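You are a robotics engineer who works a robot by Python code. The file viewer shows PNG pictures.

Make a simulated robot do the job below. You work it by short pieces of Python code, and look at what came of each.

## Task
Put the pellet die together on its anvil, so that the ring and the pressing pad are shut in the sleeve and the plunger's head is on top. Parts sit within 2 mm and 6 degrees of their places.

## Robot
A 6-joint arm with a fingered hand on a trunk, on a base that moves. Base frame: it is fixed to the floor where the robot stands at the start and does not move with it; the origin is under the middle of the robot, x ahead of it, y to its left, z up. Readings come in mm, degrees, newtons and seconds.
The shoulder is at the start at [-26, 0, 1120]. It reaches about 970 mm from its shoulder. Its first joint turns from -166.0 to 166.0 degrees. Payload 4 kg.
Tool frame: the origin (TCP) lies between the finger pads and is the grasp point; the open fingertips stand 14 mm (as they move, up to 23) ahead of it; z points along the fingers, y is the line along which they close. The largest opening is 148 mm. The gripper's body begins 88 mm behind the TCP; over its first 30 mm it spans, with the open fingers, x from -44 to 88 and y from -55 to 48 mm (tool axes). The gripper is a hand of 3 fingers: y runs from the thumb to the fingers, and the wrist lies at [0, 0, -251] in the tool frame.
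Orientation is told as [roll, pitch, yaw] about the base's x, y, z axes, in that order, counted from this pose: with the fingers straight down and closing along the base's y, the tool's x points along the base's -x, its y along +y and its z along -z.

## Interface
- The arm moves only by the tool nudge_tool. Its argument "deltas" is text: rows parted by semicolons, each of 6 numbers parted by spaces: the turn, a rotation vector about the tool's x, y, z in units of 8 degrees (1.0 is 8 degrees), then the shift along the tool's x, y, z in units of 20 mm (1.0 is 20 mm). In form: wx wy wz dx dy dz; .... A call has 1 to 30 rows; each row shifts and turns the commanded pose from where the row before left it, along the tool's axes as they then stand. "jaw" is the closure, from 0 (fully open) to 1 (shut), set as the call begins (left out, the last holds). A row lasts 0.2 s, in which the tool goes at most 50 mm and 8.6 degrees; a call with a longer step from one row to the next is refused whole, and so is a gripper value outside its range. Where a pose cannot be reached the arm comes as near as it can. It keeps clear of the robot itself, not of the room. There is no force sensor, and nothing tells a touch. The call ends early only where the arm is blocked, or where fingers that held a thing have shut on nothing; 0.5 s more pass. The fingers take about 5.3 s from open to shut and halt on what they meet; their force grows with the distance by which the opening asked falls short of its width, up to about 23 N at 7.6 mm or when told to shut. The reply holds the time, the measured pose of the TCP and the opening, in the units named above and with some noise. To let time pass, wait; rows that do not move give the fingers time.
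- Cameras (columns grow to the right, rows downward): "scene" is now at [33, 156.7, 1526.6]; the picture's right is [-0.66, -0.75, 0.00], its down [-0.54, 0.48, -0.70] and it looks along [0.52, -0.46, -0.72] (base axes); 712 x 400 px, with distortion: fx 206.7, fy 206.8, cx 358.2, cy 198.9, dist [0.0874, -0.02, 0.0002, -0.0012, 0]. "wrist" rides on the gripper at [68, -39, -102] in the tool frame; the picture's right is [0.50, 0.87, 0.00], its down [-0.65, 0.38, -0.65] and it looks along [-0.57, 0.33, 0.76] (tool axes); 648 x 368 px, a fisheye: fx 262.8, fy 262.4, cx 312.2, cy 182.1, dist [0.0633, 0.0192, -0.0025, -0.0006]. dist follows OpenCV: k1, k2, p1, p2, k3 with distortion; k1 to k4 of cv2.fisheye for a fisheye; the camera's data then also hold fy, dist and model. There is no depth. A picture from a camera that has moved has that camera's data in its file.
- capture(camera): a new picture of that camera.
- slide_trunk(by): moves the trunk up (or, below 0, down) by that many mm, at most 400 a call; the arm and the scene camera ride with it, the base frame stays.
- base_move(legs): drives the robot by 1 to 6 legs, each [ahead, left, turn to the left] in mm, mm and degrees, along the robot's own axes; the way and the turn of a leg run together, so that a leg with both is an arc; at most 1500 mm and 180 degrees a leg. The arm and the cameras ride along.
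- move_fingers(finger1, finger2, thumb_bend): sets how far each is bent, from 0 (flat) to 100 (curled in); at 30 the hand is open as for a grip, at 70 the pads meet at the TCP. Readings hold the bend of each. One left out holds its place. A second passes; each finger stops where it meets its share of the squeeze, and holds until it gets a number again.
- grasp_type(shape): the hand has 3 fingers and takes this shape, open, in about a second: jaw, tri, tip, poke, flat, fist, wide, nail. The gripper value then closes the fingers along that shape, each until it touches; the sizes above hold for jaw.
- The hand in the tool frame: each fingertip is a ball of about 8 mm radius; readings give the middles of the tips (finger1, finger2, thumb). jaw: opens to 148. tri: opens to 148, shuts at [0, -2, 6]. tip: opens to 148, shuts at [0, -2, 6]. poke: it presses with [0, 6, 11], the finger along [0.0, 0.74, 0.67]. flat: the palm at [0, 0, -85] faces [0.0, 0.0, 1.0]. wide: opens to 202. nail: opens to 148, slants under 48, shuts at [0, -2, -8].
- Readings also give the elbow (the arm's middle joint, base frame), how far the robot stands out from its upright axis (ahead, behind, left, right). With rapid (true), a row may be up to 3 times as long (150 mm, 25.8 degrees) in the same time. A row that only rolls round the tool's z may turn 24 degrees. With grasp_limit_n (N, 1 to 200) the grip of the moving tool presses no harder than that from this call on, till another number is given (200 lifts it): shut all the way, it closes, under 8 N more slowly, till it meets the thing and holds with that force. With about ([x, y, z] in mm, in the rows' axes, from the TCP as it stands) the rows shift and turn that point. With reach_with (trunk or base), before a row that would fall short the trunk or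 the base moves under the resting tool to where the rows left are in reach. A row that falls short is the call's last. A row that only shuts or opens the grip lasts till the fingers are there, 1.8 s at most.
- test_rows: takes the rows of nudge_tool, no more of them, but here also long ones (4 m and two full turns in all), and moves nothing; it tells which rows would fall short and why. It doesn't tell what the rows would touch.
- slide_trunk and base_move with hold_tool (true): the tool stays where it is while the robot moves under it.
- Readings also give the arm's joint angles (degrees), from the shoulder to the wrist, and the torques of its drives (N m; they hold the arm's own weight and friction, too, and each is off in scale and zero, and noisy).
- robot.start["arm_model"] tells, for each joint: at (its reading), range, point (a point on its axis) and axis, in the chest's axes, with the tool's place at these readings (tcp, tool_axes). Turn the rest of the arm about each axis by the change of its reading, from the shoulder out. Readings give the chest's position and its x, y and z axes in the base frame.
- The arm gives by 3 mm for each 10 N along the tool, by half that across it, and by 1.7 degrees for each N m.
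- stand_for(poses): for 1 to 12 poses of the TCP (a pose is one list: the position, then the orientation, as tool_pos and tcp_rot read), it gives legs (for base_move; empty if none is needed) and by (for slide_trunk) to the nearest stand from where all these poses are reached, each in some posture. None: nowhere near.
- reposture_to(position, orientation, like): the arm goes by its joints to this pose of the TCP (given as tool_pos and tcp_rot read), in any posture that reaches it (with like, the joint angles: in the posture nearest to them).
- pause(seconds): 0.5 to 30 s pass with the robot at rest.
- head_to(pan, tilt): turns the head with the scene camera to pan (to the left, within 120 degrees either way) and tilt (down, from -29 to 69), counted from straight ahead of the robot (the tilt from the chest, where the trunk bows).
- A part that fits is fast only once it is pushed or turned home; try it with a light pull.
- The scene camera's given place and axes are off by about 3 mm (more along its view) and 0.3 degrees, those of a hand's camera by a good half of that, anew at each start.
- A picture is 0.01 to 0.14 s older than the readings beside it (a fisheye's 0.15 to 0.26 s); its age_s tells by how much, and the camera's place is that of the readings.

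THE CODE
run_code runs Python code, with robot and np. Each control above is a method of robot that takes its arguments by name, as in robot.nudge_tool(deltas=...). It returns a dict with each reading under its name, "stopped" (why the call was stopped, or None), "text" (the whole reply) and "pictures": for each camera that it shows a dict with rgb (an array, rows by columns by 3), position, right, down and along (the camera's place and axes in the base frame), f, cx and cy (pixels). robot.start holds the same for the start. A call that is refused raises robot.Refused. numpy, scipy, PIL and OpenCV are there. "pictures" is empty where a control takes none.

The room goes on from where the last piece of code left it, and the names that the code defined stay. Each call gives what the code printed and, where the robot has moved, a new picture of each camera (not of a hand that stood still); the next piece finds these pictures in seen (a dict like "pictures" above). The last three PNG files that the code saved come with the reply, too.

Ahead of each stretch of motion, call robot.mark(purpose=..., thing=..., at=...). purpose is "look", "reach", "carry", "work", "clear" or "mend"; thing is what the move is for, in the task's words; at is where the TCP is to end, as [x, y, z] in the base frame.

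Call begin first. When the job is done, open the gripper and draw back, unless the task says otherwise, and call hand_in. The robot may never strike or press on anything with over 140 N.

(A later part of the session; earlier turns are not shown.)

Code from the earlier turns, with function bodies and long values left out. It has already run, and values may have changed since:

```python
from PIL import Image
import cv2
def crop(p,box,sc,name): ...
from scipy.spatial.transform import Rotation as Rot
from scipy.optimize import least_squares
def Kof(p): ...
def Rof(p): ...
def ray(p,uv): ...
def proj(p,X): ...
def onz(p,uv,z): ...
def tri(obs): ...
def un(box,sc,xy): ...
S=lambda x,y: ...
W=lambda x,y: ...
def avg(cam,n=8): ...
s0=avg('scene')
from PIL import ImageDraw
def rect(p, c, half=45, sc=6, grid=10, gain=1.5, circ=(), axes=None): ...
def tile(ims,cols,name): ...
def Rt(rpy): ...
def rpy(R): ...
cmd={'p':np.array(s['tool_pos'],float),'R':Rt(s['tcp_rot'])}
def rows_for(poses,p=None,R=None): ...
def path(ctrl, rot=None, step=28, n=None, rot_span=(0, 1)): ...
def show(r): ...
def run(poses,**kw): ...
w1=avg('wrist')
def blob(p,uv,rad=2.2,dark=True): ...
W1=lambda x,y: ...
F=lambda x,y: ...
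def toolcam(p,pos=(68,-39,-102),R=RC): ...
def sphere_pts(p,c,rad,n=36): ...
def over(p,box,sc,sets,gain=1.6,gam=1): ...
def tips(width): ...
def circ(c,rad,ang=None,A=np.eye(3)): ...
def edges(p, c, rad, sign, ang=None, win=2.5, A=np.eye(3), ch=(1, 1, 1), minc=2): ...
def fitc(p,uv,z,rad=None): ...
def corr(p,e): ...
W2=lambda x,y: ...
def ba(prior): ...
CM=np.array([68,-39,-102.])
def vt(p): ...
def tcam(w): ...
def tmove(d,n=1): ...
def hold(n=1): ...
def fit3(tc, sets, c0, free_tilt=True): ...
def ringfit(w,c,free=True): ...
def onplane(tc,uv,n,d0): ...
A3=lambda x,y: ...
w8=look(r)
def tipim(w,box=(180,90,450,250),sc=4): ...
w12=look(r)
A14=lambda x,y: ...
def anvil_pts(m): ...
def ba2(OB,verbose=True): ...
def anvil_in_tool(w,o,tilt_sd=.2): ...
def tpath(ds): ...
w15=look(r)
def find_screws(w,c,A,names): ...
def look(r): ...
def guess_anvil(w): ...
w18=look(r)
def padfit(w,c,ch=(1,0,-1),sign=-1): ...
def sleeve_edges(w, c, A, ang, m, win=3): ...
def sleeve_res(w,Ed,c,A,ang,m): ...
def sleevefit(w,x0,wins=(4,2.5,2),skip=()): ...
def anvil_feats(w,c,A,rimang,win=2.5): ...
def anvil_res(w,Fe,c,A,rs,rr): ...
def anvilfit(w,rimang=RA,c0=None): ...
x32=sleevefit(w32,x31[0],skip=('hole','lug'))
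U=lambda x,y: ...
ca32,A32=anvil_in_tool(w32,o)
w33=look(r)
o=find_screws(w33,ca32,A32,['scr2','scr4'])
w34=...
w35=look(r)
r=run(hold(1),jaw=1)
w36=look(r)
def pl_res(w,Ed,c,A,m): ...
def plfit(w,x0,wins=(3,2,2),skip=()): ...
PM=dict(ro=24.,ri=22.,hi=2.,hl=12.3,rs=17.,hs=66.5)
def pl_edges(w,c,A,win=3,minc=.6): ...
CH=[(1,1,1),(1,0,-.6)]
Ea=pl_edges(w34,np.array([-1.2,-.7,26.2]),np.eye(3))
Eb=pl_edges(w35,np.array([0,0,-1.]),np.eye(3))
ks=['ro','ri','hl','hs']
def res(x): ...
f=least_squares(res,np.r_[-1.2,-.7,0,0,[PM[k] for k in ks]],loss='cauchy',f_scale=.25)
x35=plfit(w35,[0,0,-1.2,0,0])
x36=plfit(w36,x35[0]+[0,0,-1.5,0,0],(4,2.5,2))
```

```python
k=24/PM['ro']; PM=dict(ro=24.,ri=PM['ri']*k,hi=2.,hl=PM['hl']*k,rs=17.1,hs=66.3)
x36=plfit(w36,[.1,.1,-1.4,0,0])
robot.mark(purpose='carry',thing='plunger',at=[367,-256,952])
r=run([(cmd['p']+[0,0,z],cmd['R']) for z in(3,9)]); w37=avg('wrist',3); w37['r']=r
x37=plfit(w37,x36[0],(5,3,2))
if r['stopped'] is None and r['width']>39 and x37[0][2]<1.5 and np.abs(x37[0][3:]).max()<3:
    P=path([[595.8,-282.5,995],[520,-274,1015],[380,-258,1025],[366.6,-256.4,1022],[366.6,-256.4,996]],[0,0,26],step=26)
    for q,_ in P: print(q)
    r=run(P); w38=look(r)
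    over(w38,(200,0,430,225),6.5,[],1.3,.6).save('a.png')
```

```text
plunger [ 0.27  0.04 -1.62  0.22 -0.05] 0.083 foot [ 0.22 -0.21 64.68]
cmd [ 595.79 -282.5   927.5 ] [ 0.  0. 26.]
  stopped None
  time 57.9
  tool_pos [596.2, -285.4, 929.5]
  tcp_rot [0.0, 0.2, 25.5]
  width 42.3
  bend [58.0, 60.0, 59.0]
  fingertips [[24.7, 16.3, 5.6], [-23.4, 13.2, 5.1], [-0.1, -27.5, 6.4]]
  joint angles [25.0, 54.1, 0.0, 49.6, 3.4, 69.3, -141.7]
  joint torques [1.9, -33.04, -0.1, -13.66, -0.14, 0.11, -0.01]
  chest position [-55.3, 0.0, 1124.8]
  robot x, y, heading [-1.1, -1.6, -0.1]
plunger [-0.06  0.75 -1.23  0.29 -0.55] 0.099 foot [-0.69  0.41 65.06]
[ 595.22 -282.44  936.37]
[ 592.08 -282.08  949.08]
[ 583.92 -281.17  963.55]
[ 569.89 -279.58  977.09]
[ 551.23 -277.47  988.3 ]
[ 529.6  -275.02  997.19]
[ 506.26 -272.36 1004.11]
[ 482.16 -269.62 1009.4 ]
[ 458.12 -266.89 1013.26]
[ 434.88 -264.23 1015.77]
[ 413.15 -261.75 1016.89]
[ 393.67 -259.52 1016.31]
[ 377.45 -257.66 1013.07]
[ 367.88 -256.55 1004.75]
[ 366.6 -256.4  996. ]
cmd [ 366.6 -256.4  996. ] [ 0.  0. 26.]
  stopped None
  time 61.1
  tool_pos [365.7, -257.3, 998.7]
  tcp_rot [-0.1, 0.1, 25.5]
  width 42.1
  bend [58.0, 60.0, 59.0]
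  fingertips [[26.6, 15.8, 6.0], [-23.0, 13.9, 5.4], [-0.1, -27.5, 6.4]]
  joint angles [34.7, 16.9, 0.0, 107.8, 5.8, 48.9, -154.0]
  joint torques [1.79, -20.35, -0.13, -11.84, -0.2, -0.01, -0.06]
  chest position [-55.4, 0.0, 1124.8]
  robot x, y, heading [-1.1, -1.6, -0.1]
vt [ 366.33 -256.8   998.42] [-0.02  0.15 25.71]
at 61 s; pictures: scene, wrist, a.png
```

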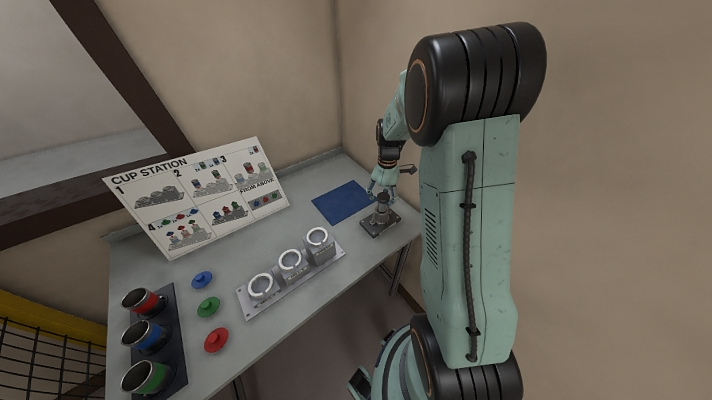

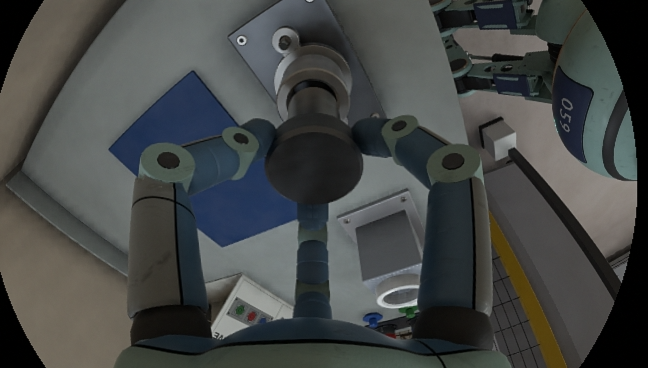

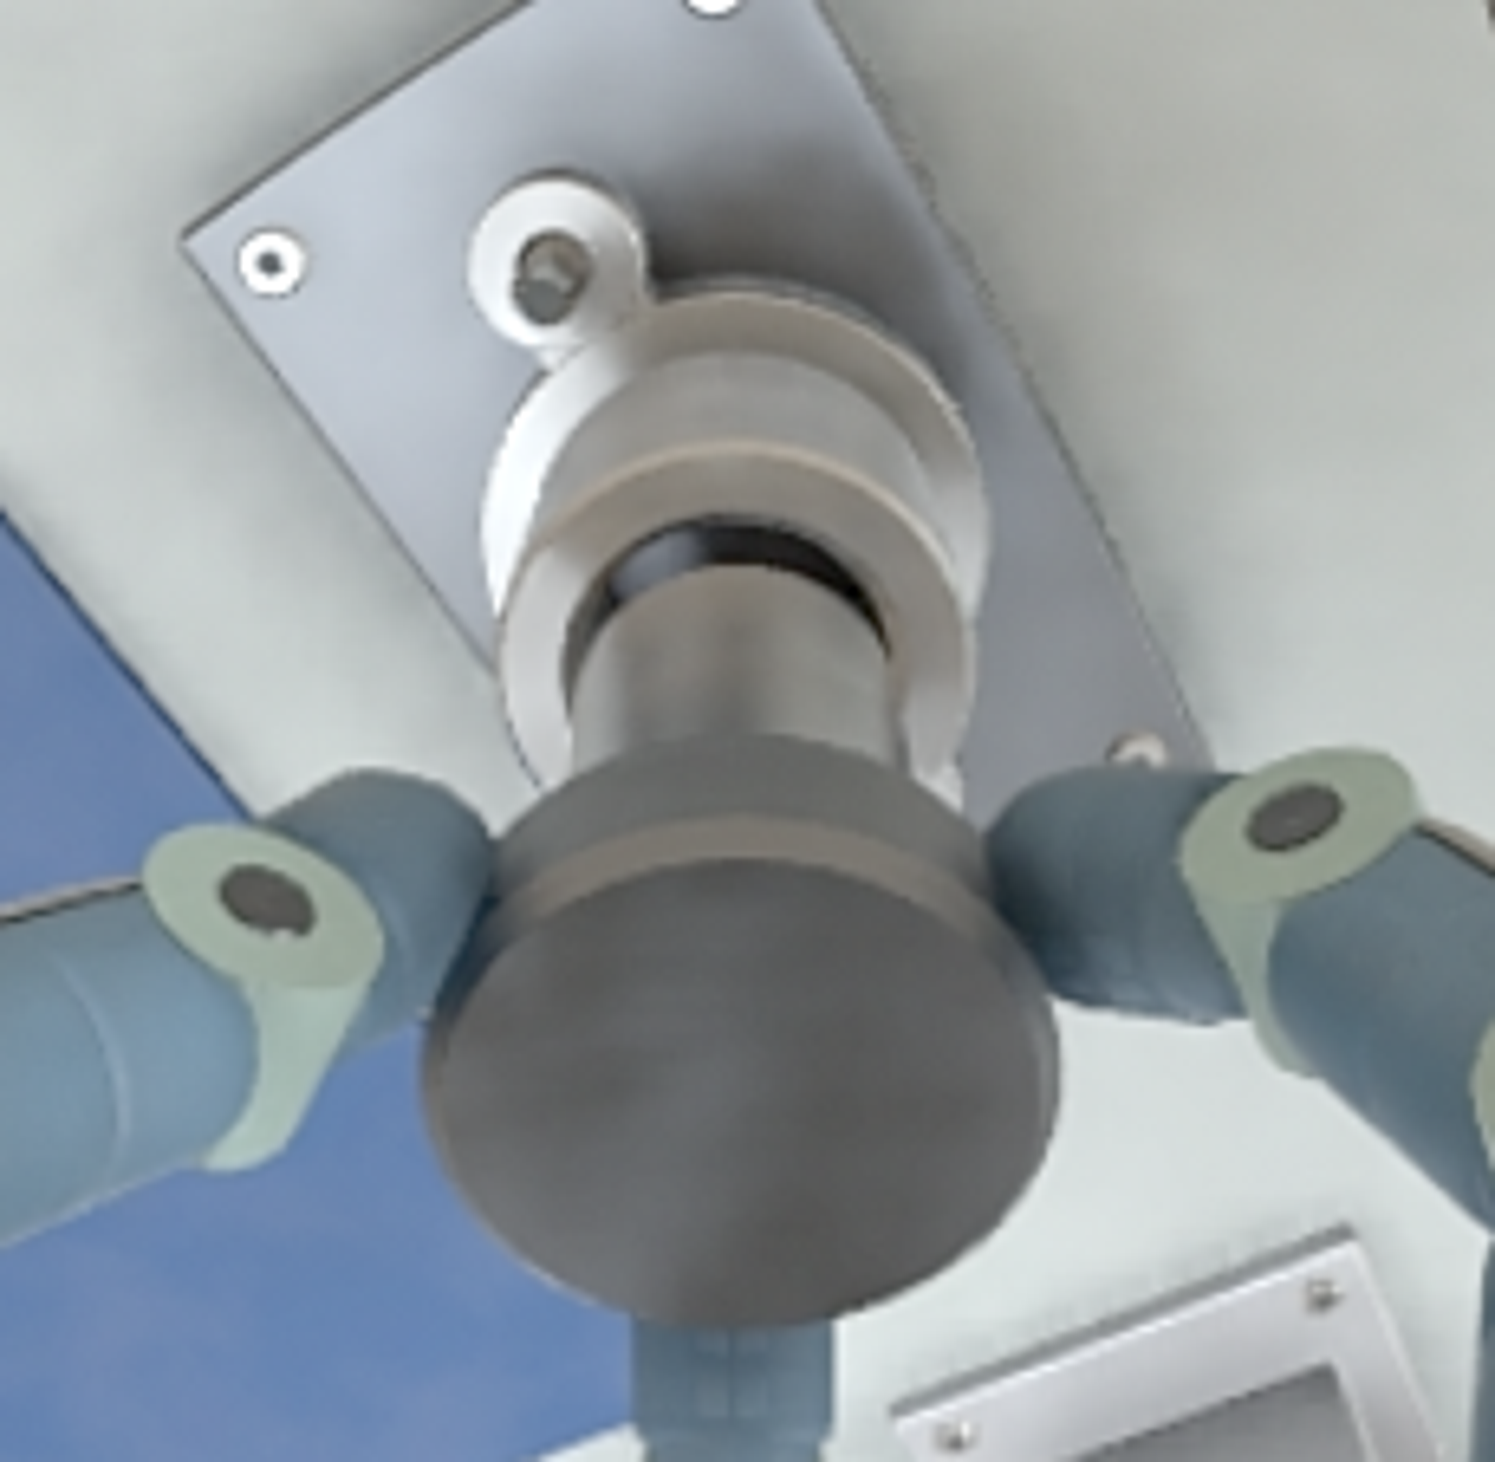

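```python
CH=[(1,1,1),(1,1,1)]
x38=plfit(w38,x37[0]); tc=tcam(w38)
c,A=guess_anvil(w38); print(c)
zt=c[2]-14.1-41.0
eo=edges(tc,[0,0,zt],27.1,0,np.r_[np.arange(-128,-100,3),np.arange(-85,60,4)],win=2,minc=1)
ef=edges(tc,[0,0,zt+41],34.1,0,np.r_[np.arange(-130,-80,3),np.arange(-42,70,4)],win=2,minc=1)
print('top',fitc(tc,eo,zt),fitc(tc,eo,zt,27.1),'flange',fitc(tc,ef,zt+41),fitc(tc,ef,zt+41,34.1))
print('foot',fitc(tc,x38[2]['s'],65,17.1),fitc(tc,x38[2]['s'],65))
over(w38,(255,30,375,210),8,list(x38[2].values())+[eo,ef],1.3,.6).save('a.png')
```

```text
plunger [ 0.57  0.62 -1.83  0.19 -0.06] 0.062 foot [ 0.5   0.4  64.47]
[ -0.97   0.29 128.01]
top (array([-0.03,  0.12, 26.51]), 0.12, 39) (array([-0.66,  0.33]), 0.2, 39) flange (array([ 2.33, -0.58, 32.83]), 0.13, 40) (array([1.06, 0.41]), 0.44, 40)
foot (array([0.32, 0.48]), 0.05, 31) (array([ 0.28,  0.5 , 17.14]), 0.05, 31)
at 61 s; pictures: a.png
```

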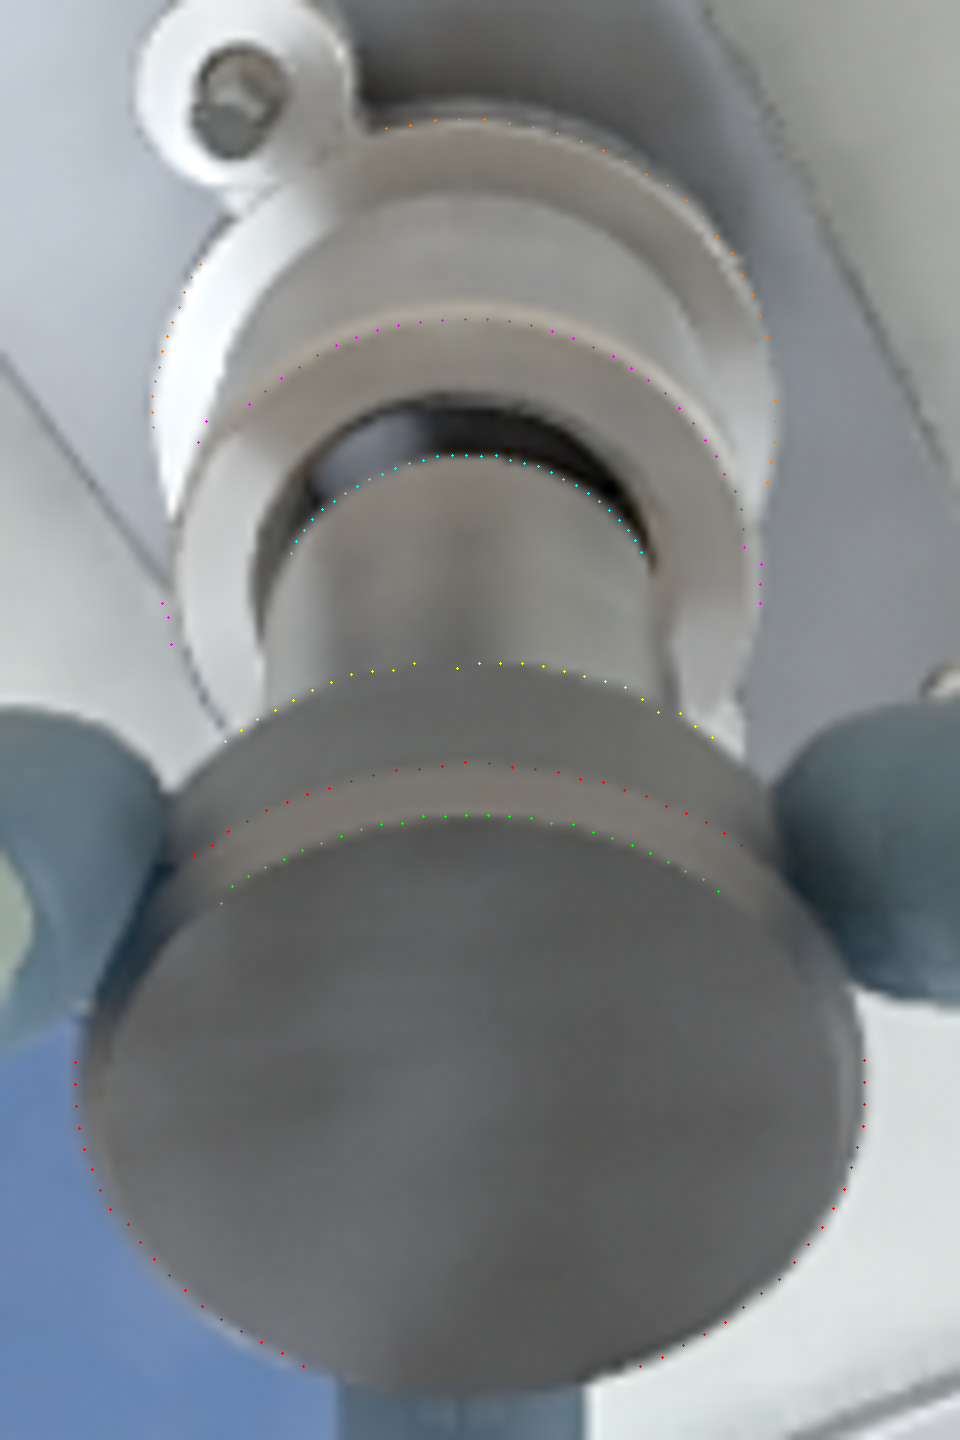

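```python
r=run(tpath([[.3,-.2,z] for z in(3.5,7,11,16)])); w39=avg('wrist',3); w39['r']=r
x39=plfit(w39,x38[0],skip=('s',))
if r['stopped'] is None and r['joint torques'][3]<-10.5 and r['tool_pos'][2]<985:
    r=run(tpath([[0,0,z] for z in(5,11,17,22,26,28.5,30.5)])); w40=look(r)
    x40=plfit(w40,x38[0],skip=('s',))
    c,A=guess_anvil(w40); o=find_screws(w40,c+[.8,.6,0],A,['scr2']); print(c,o)
    over(w40,(200,0,430,225),6.5,[],1.3,.6).save('a.png')
    s40=avg('scene'); over(s40,(350,180,415,245),15,[],1.3,.6).save('c.png')
```

```text
cmd [ 366.42 -256.71  980.  ] [ 0.  0. 26.]
  stopped None
  time 62.3
  tool_pos [367.3, -258.8, 981.8]
  tcp_rot [-0.1, 0.1, 25.5]
  width 42.1
  bend [58.0, 60.0, 59.0]
  fingertips [[26.6, 15.8, 6.0], [-23.0, 13.9, 5.4], [-0.1, -27.5, 6.4]]
  joint angles [34.7, 18.5, 0.0, 108.5, 6.0, 46.6, -154.2]
  joint torques [1.74, -20.99, 0.03, -11.97, -0.2, 0.07, -0.01]
  chest position [-55.5, 0.1, 1124.8]
  robot x, y, heading [-1.1, -1.6, -0.1]
plunger [ 0.6   0.6  -1.98  0.12  0.03] 0.09 foot [ 0.64  0.47 64.32]
cmd [ 366.42 -256.71  949.5 ] [ 0.  0. 26.]
  stopped None
  time 64.2
  tool_pos [366.1, -259.1, 954.5]
  tcp_rot [-0.1, 0.1, 25.6]
  width 42.1
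  bend [58.0, 60.0, 59.0]
  fingertips [[25.2, 15.2, 6.1], [-23.0, 13.9, 5.4], [-0.1, -27.5, 6.4]]
  joint angles [34.4, 21.2, 0.0, 109.7, 6.3, 42.7, -154.4]
  joint torques [1.42, -16.59, 0.01, -8.31, -0.17, 0.06, 0.03]
  chest position [-55.9, 0.3, 1124.8]
  robot x, y, heading [-1.1, -1.6, -0.1]
vt [ 365.25 -257.02  954.92] [-0.05  0.29 25.78]
plunger [ 0.55  0.6  -2.51  0.41  0.12] 0.049 foot [ 0.69  0.13 63.79]
[-2.14  0.06 84.51] {'scr2': array([224.78,  53.97])}
at 64 s; pictures: scene, wrist, a.png, c.png
```

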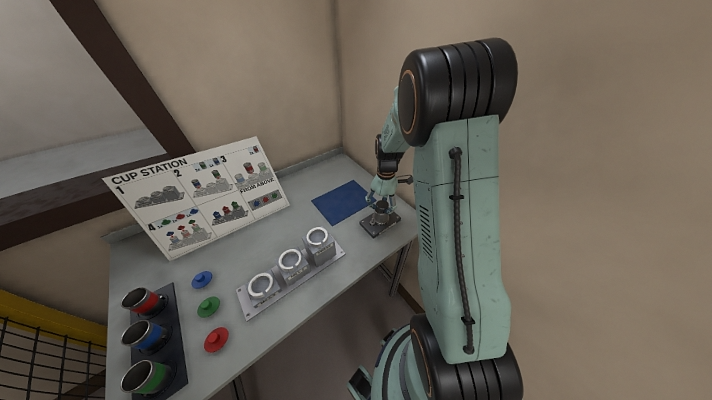

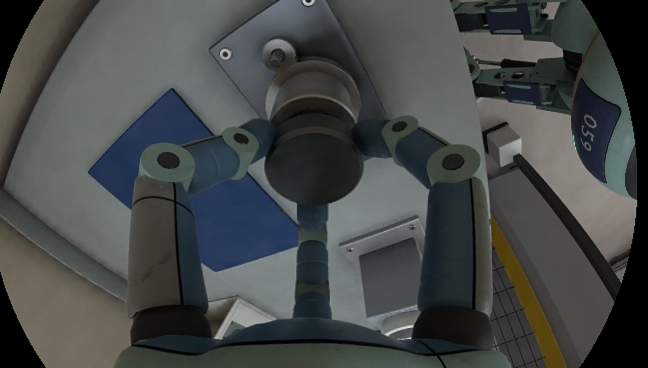

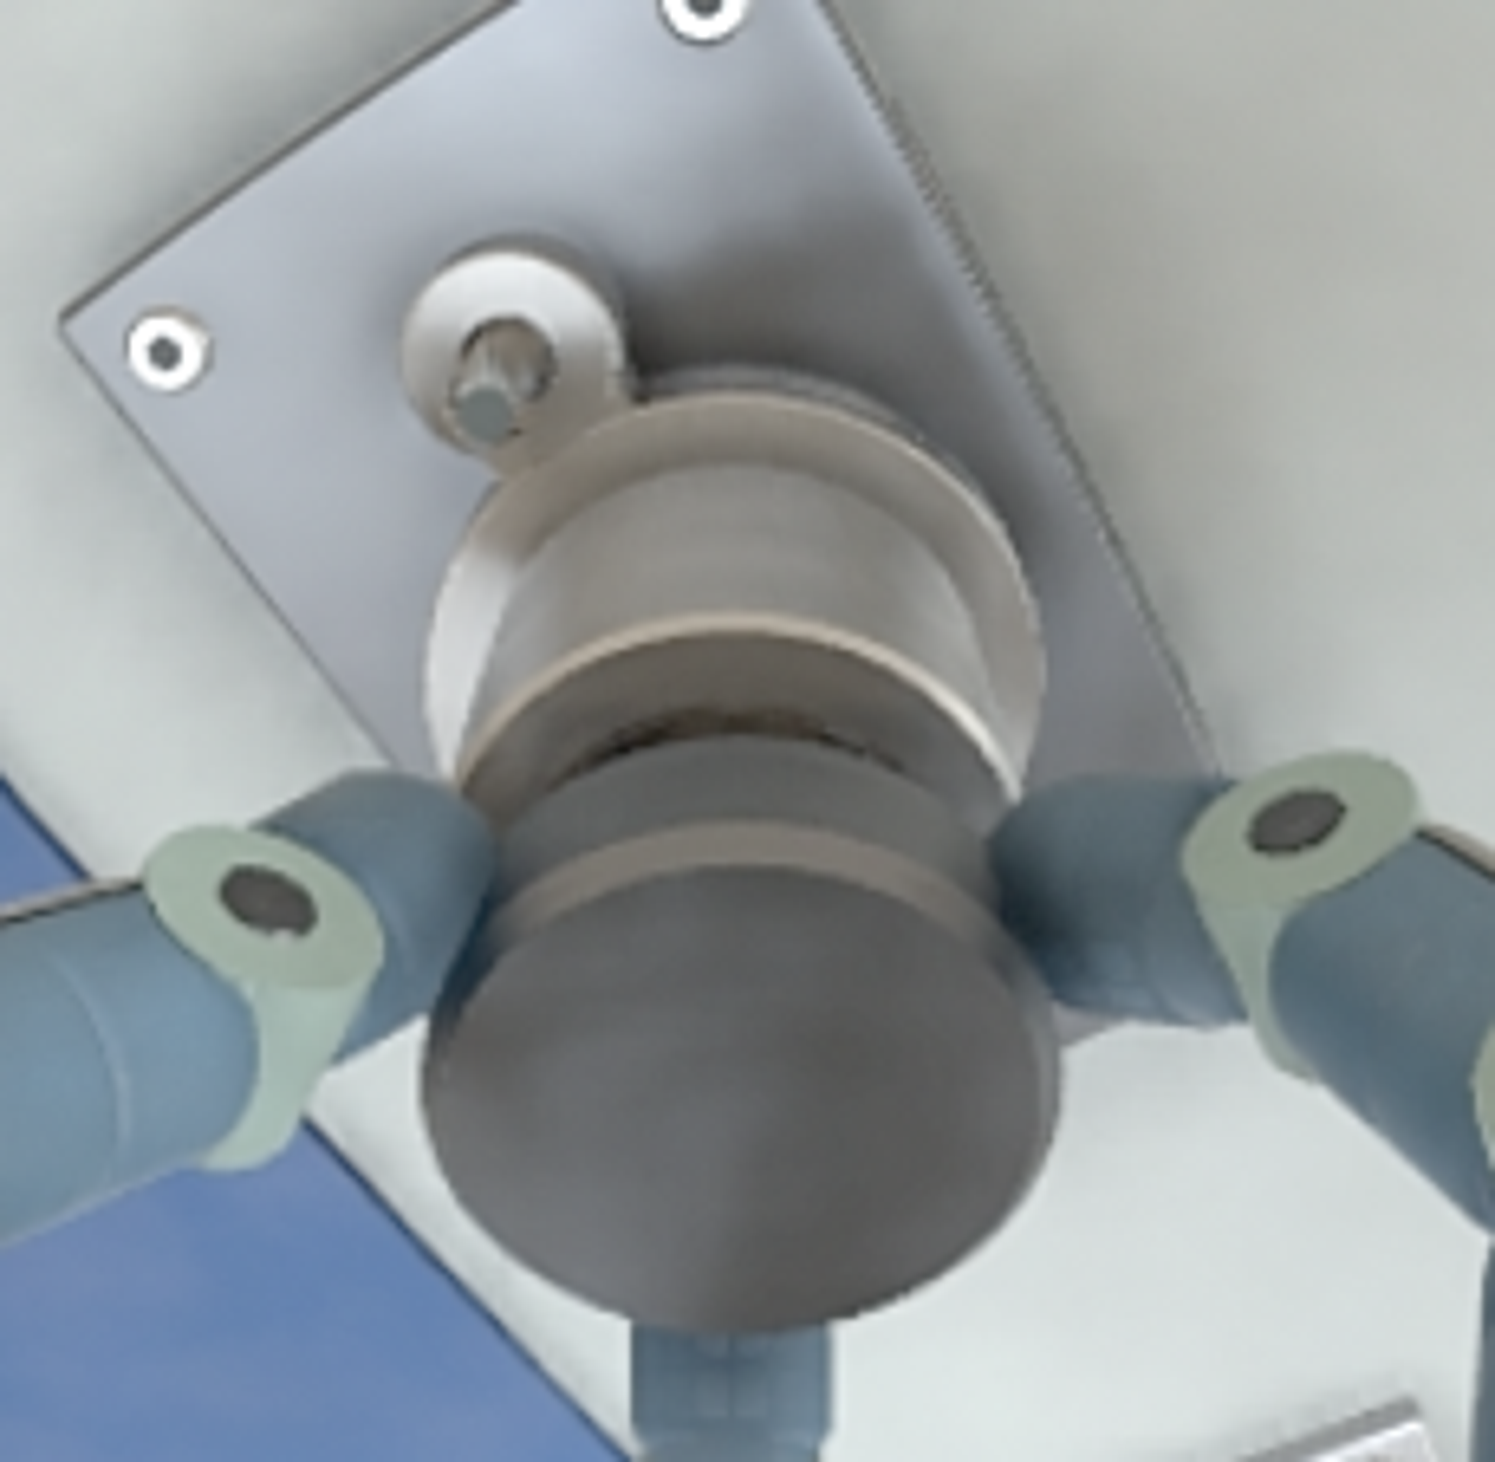

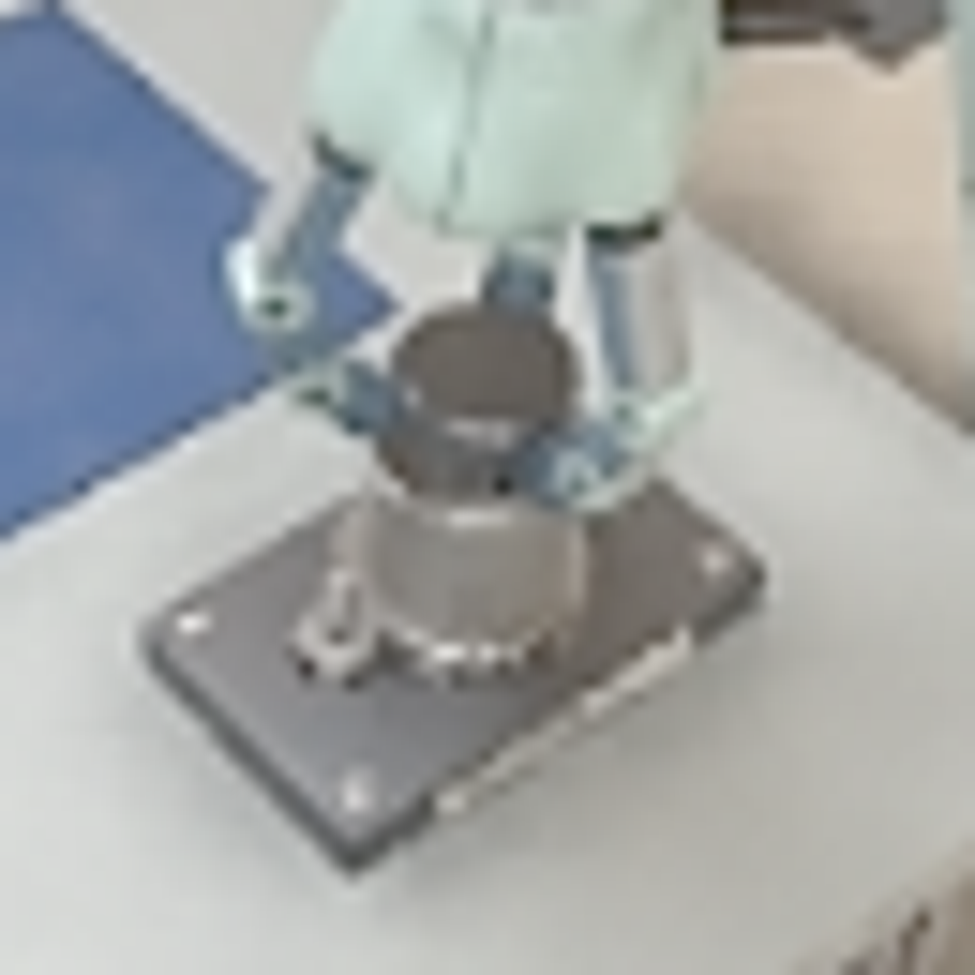

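```python
tc=tcam(w40); U=lambda x,y:un((200,0),6.5,(x,y))
o={'scr2':o['scr2'],'scr1':U(704,0),'pin2':U(483,412)}
ca40,A40=anvil_in_tool(w40,o)
zf=ca40[2]-14.1
ef=edges(tc,[.3,.3,zf],34.1,0,np.r_[np.arange(-125,-80,3),np.arange(-42,60,4)],win=2,minc=1)
ej=edges(tc,[.3,.3,zf],27,0,np.arange(-85,25,3),win=2,minc=1)
et=edges(tc,[.3,.3,zf-42],25.8,1,np.arange(-75,15,3),win=2,minc=1)
print(fit3(tc,[(ef,34.08,0),(ej,26.97,0)],[0,0,zf],False),fitc(tc,et,zf-42),fitc(tc,et,zf-42,25.8))
# side views of the plunger and the pad on the mat, unrolled into a vertical plane through the near side
def side(w,c,zs,half=30,sc=10,fwd=0):
    d=np.r_[np.array(c)-w['position'][:2],0]; d/=np.linalg.norm(d); u=np.cross(d,[0,0,1.])
    z=np.arange(zs[1],zs[0],-1/sc); a=np.arange(-half,half,1/sc); Aa,Z=np.meshgrid(a,z)
    dep=-np.sqrt(np.clip(fwd**2-Aa**2,0,None))
    X=np.r_[c,0]+Aa.ravel()[:,None]*u+dep.ravel()[:,None]*d+Z.ravel()[:,None]*[0,0,1]
    uv=proj(w,X).reshape(*Z.shape,2).astype(np.float32)
    im=cv2.remap(w['rgbf'].astype(np.float32),uv[...,0],uv[...,1],cv2.INTER_CUBIC)
    im=Image.fromarray(np.clip(255*1.3*(np.clip(im,0,255)/255)**.55,0,255).astype(np.uint8)); dr=ImageDraw.Draw(im)
    for zz in range(int(zs[0])//5*5,int(zs[1]),5):
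        y=(zs[1]-zz)*sc; dr.line([half*sc-6,y,half*sc+6,y],fill=(255,255,0)); dr.text((half*sc+10,y-5),str(zz),fill=(255,255,0))
    return im
pl=[594.6,-282.4]
tile([side(w,pl,(842,932),fwd=17) for w in(w12,w18,w15)]+[side(w,pl,(842,932),fwd=23.7) for w in(w8,w18,w15)],3,'a.png')
tile([side(w,[519.2,-143.5],(842,885),half=25,fwd=17) for w in(w12,w8,w15)]+[side(w,[602.4,-168],(842,885),half=25,fwd=34) for w in(w18,w1)]+[side(w34,[366.6,-256.3],(857,900),half=25,fwd=34)],3,'b.png')
```

```text
anvil in tool [-0.98  0.76 83.54  0.09  0.08  0.01] res [ 0.    0.25  0.18  0.08 -0.16 -0.27]
(array([-0.58,  0.89, 70.83, -0.  ,  0.  ]), 0.167) (array([-0.61,  0.58, 26.19]), 0.04, 30) (array([-0.24,  0.36]), 0.04, 30)
at 64 s; pictures: a.png, b.png
```

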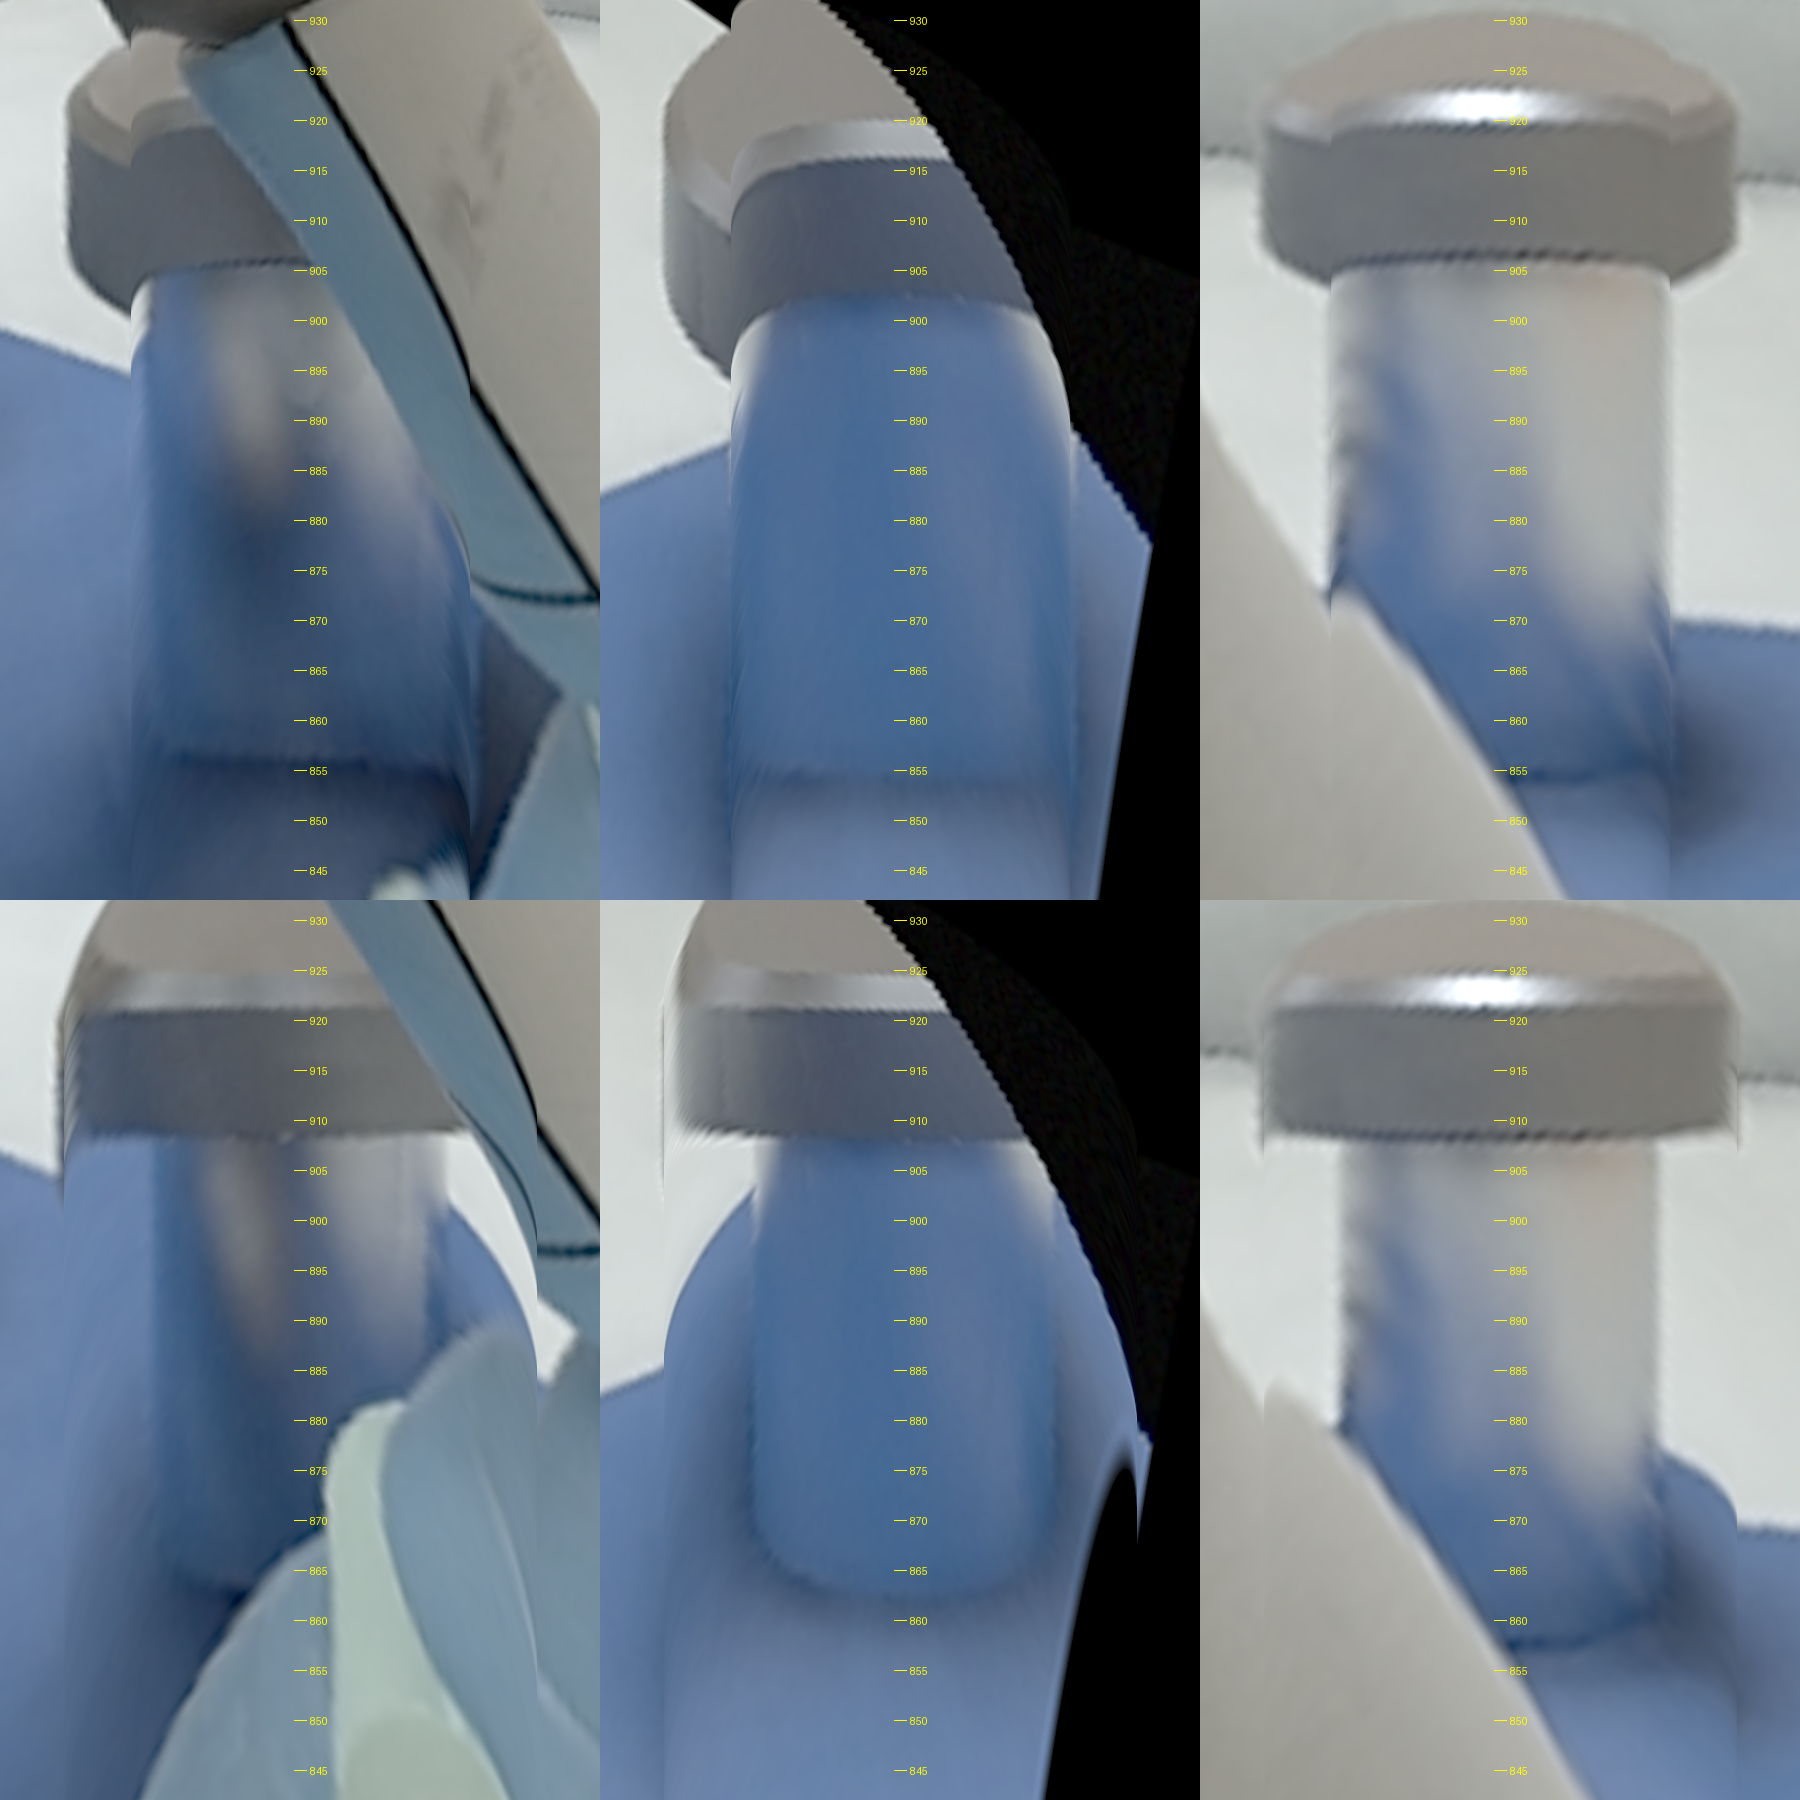

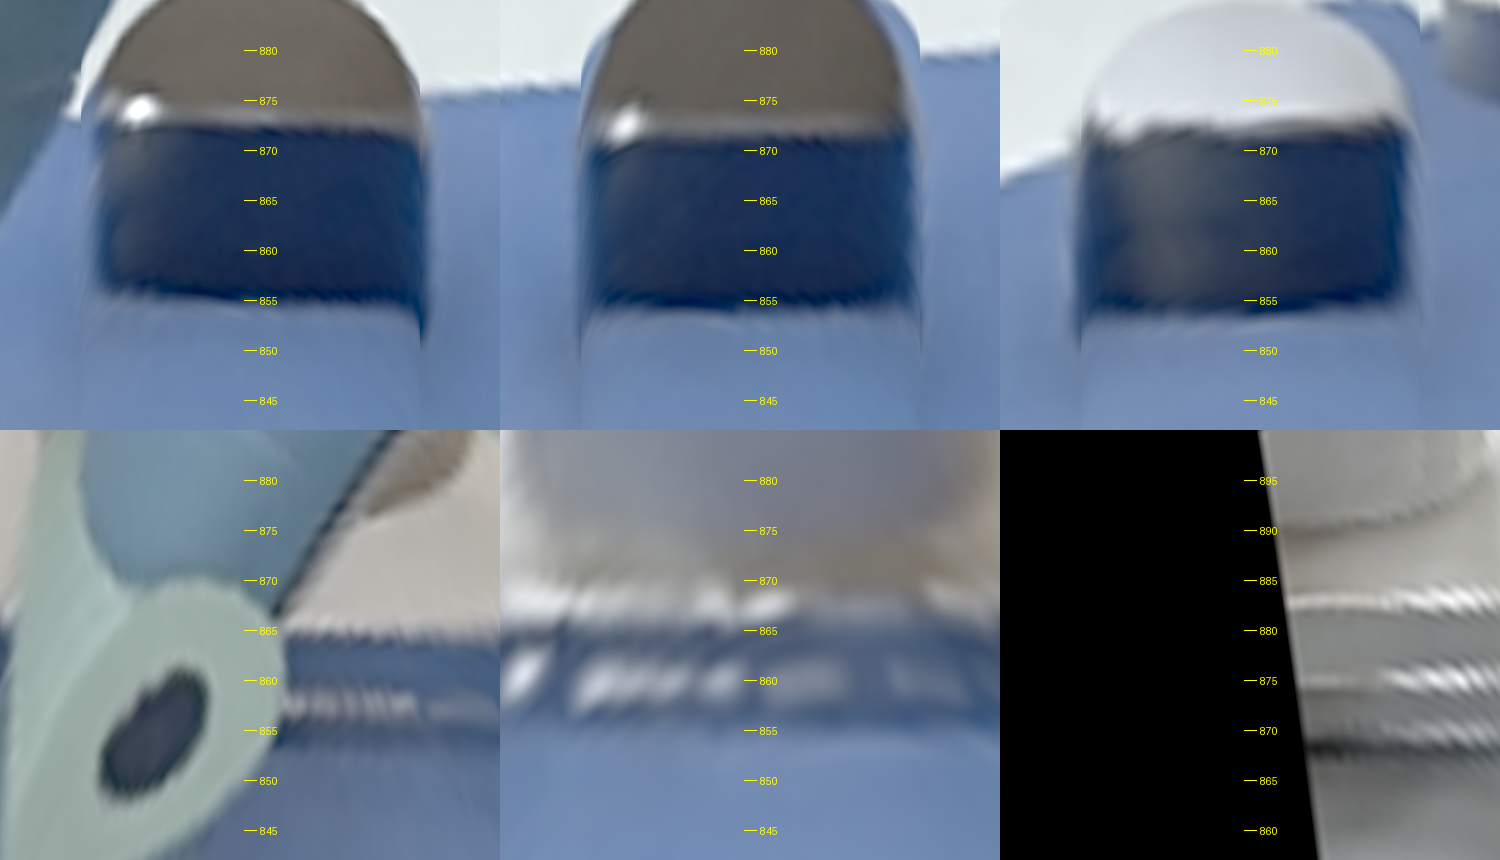

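```python
robot.mark(purpose='clear',thing='plunger',at=[265,-280,1060])
r=run(tpath([[0,0,-1],[0,0,-2.5]]),jaw=0.56); w41=avg('wrist',3); w41['r']=r
if r['width']>55:
    r=run(path([[366.4,-256.7,1010],[355,-259,1045],[265,-280,1060]],step=30),jaw=0.3); w42=look(r)
    s42=avg('scene')
    over(w42,(170,60,400,250),7,[],1.3,.6).save('a.png')
    dc=[366.6,-256.3]
    tile([side(w42,dc,(860,965),half=38,sc=8,fwd=f_) for f_ in(23.9,27,34)],3,'b.png')
    tile([over(s0,(100,120,450,400),2.8,[],1.1,.8),over(s42,(100,120,450,400),2.8,[],1.1,.8)],2,'c.png')
```

```text
cmd [ 366.42 -256.71  952.  ] [ 0.  0. 26.]
  stopped None
  time 65.0
  tool_pos [366.0, -259.1, 954.4]
  tcp_rot [-0.1, 0.2, 25.6]
  width 59.5
  bend [53.0, 55.0, 54.0]
  fingertips [[33.1, 19.3, 6.8], [-30.4, 17.6, 6.0], [-0.2, -38.0, 5.5]]
  joint angles [34.4, 21.2, 0.0, 109.7, 6.3, 42.8, -154.4]
  joint torques [1.58, -17.94, -0.07, -8.85, -0.08, -0.04, -0.07]
  chest position [-55.9, 0.3, 1124.7]
  robot x, y, heading [-1.1, -1.6, -0.1]
cmd [ 265. -280. 1060.] [ 0.  0. 26.]
  stopped None
  time 67.0
  tool_pos [263.7, -280.9, 1062.4]
  tcp_rot [-0.1, 0.0, 25.6]
  width 101.9
  bend [42.0, 43.0, 43.0]
  fingertips [[52.5, 30.4, 6.2], [-51.1, 29.1, 6.2], [0.7, -60.1, 6.1]]
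  joint angles [47.2, 4.0, 0.0, 115.9, 7.0, 54.8, -166.6]
  joint torques [0.99, -11.82, -0.12, -10.5, -0.18, 0.06, 0.01]
  chest position [-56.0, 0.4, 1124.8]
  robot x, y, heading [-1.1, -1.6, -0.1]
vt [ 263.57 -279.28 1063.06] [ 0.06 -0.02 25.68]
at 67 s; pictures: scene, wrist, a.png, b.png, c.png
```

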